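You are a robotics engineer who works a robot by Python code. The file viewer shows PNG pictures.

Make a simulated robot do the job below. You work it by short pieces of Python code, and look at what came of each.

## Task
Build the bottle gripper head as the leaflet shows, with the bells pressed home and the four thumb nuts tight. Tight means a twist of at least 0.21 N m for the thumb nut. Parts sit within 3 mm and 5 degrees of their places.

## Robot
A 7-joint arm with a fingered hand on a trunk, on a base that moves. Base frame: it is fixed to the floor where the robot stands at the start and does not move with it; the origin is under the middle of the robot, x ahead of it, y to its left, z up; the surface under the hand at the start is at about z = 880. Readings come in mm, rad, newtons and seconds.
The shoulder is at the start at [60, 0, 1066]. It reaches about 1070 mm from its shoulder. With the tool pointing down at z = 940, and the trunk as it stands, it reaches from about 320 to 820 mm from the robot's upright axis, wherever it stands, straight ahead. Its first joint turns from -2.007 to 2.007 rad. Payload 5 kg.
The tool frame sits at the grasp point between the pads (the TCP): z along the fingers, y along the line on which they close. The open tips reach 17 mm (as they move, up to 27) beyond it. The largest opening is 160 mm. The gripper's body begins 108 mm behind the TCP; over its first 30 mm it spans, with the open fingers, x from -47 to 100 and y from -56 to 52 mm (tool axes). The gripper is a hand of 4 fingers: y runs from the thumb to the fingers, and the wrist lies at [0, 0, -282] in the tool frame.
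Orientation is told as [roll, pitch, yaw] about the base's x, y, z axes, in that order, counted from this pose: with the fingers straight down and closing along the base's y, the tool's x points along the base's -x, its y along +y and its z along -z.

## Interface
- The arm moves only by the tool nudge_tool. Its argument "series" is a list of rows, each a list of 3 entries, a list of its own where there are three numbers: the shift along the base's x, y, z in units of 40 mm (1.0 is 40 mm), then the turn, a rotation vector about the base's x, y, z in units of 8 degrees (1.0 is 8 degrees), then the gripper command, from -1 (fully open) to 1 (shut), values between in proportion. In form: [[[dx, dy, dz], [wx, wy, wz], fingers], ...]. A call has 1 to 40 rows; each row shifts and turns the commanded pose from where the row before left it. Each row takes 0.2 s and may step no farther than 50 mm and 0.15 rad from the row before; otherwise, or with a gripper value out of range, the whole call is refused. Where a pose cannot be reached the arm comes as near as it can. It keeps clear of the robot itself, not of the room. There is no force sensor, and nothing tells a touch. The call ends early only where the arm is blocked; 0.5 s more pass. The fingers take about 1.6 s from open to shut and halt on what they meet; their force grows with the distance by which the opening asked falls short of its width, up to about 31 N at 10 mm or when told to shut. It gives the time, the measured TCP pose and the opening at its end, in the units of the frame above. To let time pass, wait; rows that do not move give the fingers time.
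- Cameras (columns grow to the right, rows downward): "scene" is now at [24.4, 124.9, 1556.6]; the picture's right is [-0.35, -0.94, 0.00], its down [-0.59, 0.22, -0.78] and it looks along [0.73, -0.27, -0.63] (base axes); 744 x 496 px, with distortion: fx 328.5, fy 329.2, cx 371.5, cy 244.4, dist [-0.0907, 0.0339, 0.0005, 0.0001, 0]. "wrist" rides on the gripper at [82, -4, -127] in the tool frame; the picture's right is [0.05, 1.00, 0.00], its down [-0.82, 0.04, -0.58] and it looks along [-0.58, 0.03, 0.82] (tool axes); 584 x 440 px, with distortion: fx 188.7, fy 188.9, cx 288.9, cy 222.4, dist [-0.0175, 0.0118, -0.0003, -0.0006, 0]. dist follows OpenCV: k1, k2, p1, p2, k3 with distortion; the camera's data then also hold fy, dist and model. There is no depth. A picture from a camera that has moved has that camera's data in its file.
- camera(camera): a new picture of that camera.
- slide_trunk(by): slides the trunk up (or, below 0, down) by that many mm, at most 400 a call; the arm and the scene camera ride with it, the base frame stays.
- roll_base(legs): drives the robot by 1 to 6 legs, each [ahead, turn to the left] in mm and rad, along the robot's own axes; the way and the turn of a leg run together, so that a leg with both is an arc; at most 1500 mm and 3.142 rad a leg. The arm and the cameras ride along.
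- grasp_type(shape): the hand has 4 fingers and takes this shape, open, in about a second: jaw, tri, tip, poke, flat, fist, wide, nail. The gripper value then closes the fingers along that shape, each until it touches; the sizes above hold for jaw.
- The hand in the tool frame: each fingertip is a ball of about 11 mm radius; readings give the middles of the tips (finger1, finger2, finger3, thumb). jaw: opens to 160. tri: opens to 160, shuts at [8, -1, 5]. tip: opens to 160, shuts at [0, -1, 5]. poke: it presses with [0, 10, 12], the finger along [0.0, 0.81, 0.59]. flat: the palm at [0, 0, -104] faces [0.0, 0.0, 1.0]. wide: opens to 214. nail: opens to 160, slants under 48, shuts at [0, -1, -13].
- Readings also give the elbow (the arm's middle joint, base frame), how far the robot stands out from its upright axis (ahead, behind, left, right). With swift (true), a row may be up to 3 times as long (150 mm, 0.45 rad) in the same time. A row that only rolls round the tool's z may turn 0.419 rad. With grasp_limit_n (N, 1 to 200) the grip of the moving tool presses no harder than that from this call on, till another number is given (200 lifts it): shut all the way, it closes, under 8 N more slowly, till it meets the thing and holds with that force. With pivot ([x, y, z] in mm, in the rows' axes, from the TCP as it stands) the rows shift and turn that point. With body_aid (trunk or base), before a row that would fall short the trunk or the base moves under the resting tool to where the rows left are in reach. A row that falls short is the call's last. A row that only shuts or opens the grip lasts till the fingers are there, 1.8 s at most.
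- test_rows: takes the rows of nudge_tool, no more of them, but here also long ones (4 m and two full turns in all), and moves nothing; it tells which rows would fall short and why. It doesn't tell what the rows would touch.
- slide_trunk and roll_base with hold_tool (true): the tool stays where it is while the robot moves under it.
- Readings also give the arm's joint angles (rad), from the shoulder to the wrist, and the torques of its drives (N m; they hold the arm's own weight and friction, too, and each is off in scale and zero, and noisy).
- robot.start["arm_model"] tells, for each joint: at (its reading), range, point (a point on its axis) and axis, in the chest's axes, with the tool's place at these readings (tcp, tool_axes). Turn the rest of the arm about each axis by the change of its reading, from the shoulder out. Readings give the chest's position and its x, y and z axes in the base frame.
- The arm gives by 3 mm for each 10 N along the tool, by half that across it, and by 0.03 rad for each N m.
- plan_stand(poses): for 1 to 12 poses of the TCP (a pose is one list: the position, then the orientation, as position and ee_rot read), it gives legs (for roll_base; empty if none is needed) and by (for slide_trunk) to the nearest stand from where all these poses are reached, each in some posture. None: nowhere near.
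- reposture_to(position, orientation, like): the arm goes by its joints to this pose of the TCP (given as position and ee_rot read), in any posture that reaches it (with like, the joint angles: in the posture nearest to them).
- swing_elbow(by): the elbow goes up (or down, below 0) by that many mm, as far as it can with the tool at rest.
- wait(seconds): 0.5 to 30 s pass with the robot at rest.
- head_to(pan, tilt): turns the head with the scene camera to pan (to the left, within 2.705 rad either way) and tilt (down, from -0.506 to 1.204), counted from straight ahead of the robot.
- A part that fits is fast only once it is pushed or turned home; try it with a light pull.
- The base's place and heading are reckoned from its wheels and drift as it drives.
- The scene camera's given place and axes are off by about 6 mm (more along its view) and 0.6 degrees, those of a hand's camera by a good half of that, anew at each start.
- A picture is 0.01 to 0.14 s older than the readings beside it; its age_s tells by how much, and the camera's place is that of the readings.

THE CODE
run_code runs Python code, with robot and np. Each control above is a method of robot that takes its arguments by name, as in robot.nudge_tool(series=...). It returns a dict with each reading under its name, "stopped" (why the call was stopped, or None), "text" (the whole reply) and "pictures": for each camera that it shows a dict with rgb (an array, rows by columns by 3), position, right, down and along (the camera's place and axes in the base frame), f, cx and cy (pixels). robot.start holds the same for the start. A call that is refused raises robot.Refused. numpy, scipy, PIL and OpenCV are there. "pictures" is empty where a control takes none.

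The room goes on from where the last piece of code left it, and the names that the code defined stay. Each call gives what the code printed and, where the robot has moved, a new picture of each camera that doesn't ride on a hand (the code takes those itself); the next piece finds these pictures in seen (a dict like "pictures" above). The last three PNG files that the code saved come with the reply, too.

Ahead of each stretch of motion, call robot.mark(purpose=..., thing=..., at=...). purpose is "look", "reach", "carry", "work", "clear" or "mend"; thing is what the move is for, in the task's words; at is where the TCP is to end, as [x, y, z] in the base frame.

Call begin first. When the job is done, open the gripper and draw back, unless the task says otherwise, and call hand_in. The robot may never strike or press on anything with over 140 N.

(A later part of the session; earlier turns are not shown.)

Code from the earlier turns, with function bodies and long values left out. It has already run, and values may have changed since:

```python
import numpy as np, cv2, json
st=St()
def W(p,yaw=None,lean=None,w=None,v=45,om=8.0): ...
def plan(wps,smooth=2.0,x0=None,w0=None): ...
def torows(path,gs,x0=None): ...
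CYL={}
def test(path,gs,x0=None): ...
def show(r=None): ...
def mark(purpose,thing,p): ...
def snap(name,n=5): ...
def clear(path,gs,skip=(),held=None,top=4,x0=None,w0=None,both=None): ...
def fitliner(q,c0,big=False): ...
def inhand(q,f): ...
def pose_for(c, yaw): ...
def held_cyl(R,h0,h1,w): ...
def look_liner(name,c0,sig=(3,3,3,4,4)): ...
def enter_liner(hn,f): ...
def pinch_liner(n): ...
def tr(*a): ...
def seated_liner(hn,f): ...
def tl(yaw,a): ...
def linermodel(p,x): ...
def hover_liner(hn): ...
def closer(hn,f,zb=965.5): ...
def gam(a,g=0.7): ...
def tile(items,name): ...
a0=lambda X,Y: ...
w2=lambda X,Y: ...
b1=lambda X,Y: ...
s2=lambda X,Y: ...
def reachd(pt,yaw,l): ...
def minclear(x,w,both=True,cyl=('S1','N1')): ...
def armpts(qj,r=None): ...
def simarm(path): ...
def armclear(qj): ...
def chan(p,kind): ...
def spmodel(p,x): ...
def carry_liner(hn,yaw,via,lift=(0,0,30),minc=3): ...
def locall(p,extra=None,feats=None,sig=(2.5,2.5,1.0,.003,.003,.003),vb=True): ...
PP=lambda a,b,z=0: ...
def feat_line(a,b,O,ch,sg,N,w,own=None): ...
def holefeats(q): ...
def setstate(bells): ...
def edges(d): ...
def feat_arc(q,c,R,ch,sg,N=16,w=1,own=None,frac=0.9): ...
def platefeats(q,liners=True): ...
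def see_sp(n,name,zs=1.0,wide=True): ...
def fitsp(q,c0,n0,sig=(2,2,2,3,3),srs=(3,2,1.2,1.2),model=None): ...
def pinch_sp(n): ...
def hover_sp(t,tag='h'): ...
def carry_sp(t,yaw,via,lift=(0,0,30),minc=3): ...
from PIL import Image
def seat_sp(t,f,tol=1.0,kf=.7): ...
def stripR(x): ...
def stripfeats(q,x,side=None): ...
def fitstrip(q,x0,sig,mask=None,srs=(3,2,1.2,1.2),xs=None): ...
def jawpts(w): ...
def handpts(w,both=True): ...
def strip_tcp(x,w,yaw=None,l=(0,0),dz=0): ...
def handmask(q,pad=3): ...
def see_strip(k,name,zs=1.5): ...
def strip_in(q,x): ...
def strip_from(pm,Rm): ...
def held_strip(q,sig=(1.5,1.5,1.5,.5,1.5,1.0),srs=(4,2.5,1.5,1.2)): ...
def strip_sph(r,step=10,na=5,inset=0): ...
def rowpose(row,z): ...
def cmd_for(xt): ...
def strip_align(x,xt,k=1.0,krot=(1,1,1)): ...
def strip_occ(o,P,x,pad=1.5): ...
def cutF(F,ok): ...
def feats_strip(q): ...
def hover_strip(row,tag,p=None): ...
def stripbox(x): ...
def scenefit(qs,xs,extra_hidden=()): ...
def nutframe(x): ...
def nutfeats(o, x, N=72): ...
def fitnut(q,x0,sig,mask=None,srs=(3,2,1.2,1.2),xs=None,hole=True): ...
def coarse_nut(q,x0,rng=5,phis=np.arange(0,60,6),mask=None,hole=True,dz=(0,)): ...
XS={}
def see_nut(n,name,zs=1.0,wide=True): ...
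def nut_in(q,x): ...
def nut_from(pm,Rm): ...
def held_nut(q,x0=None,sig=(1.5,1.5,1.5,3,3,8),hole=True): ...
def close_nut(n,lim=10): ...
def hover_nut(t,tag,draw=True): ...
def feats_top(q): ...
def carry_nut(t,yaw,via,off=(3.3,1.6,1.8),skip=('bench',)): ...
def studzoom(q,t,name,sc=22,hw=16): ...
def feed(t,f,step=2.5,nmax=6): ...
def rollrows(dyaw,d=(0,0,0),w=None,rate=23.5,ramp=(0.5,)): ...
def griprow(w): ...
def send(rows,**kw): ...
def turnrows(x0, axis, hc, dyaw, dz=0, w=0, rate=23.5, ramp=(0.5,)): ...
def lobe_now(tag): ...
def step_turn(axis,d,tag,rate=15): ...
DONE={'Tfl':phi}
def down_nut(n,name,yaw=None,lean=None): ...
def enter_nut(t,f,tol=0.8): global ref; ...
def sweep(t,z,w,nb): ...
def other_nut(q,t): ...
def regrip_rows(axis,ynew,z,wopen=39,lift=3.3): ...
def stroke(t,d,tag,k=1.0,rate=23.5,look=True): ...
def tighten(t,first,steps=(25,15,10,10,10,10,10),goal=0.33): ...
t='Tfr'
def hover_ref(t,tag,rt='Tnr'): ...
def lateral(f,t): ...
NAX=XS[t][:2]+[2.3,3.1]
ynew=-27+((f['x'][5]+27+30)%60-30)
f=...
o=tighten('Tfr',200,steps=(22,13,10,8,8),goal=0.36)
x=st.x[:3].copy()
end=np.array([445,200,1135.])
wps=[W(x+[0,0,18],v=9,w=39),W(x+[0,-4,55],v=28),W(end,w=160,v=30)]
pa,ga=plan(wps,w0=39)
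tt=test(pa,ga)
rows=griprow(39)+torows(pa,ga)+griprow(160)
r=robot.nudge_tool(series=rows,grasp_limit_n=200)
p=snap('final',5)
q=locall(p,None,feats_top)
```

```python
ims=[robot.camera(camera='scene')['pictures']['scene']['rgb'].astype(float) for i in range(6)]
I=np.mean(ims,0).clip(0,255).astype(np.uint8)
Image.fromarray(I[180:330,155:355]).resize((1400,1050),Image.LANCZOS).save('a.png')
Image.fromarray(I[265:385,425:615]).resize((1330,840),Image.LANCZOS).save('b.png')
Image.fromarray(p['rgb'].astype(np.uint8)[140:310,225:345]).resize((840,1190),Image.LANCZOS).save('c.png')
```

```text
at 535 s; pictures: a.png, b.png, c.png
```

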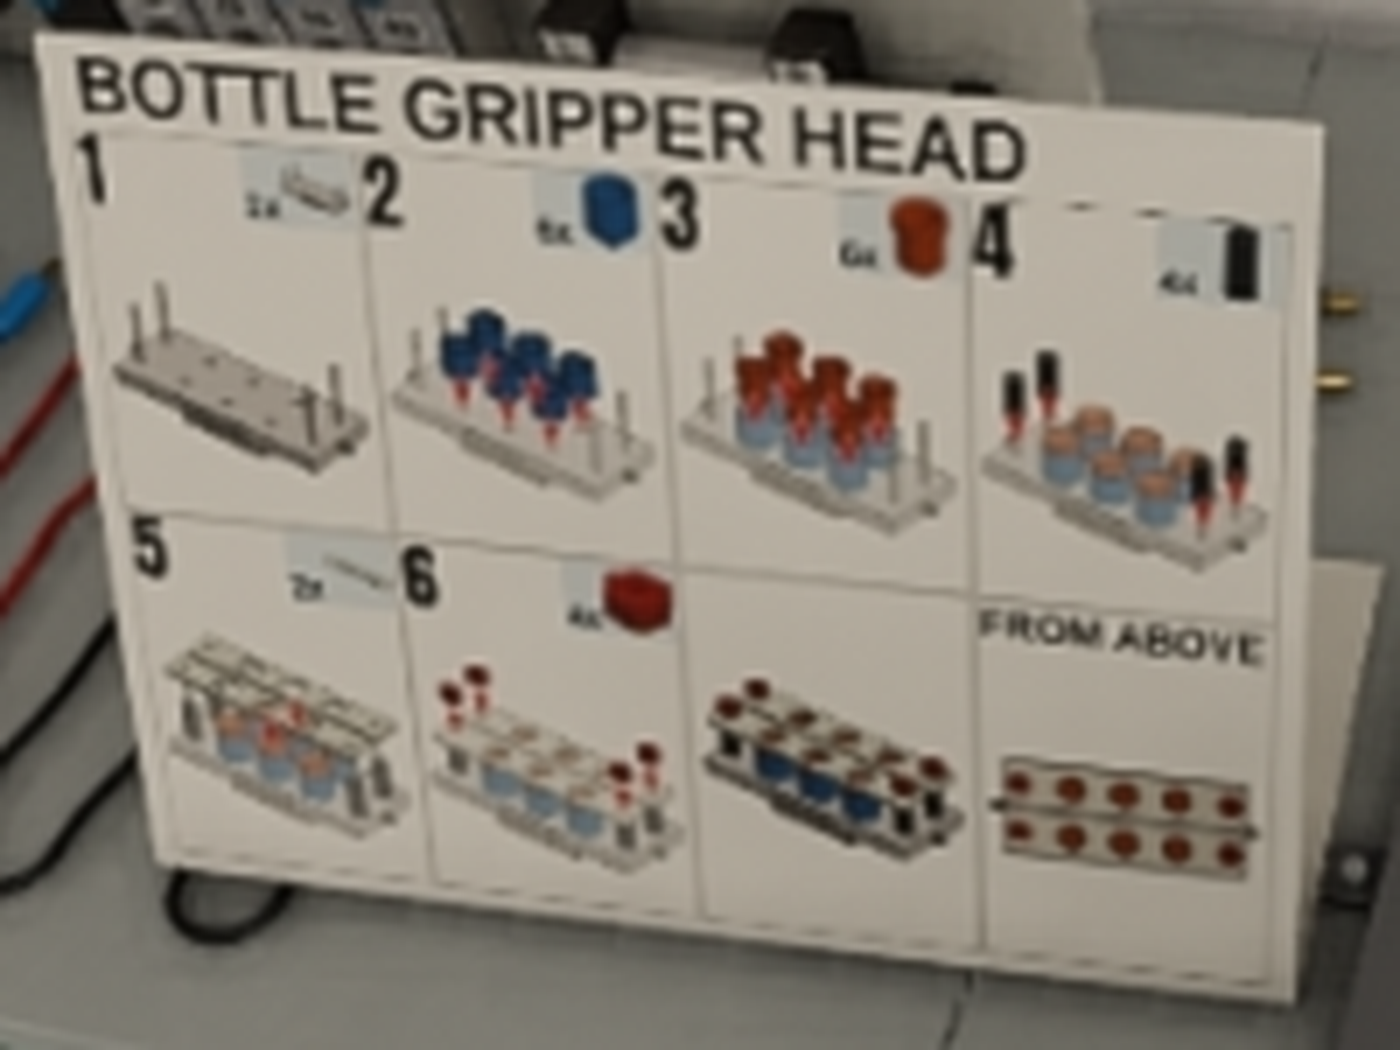

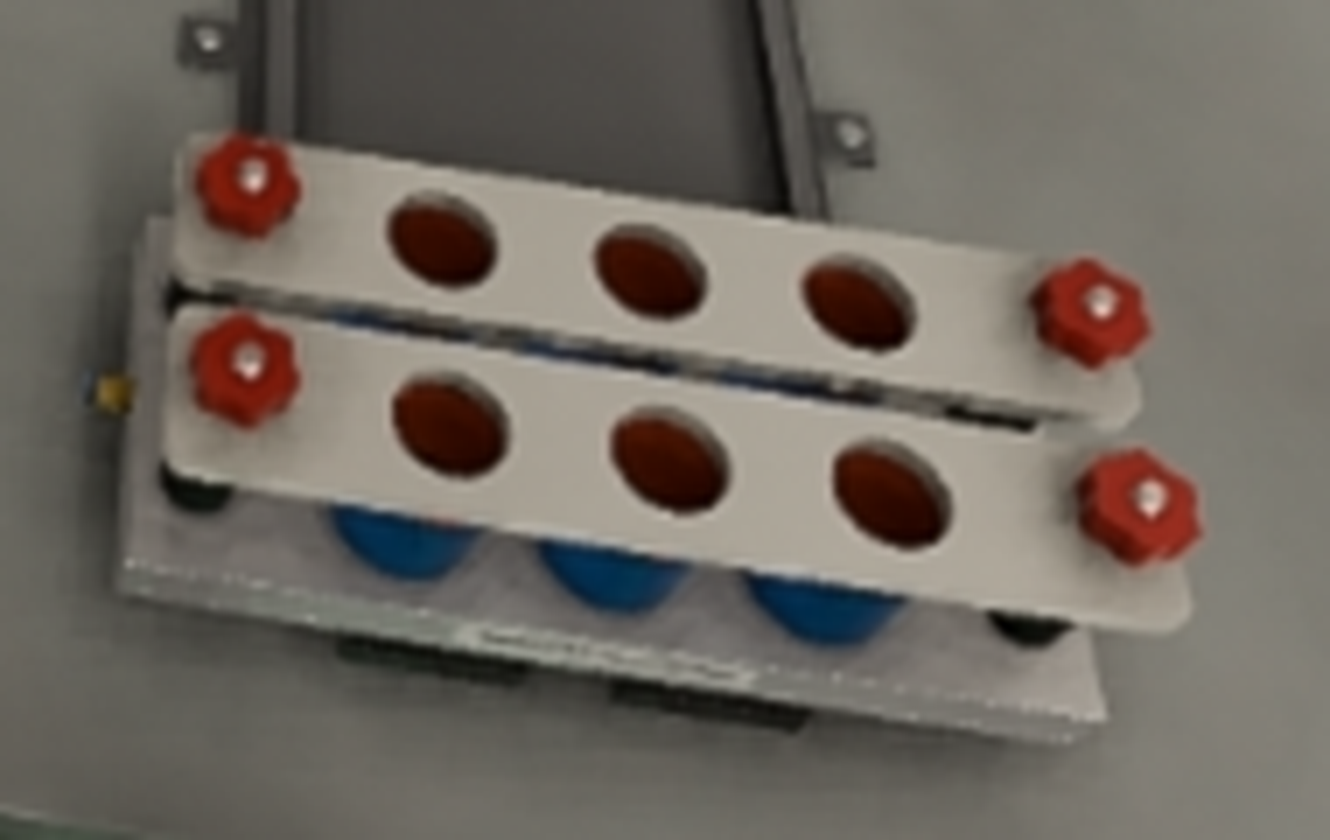

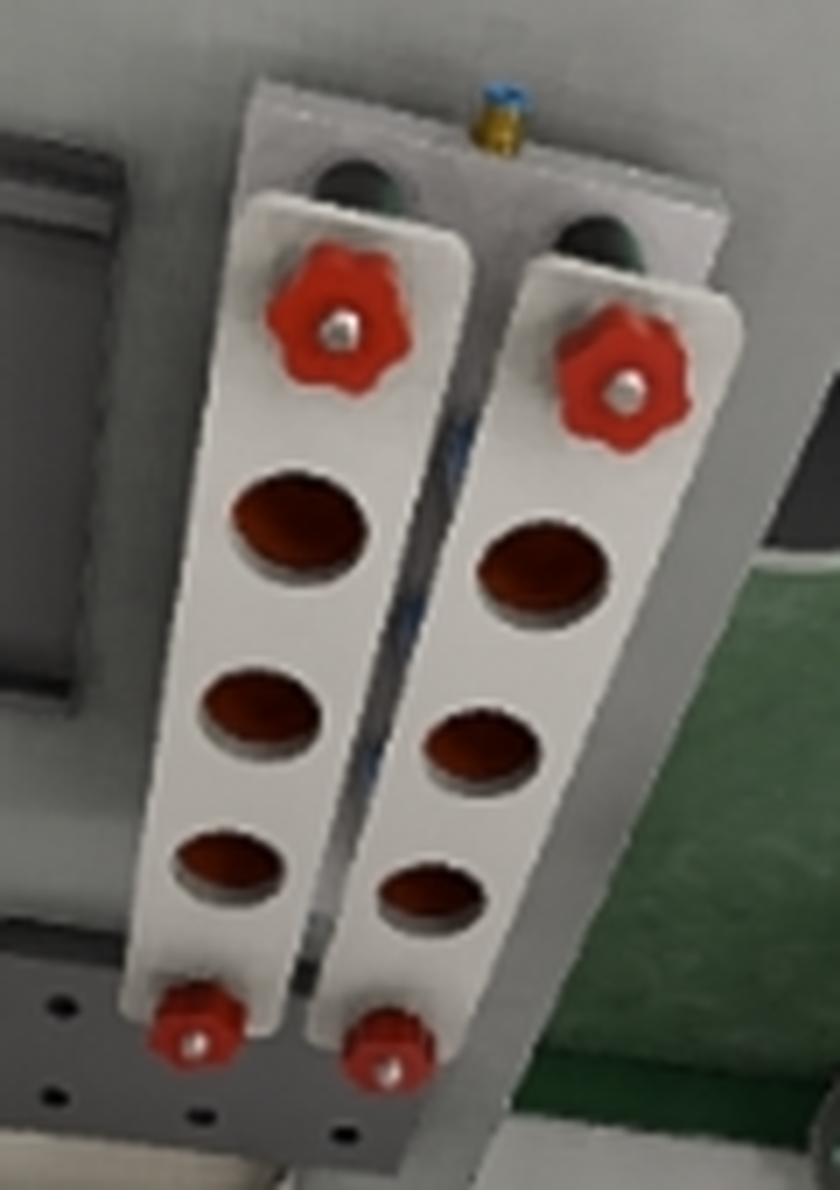

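Request:
hand_in()

```text
Handed in.
```

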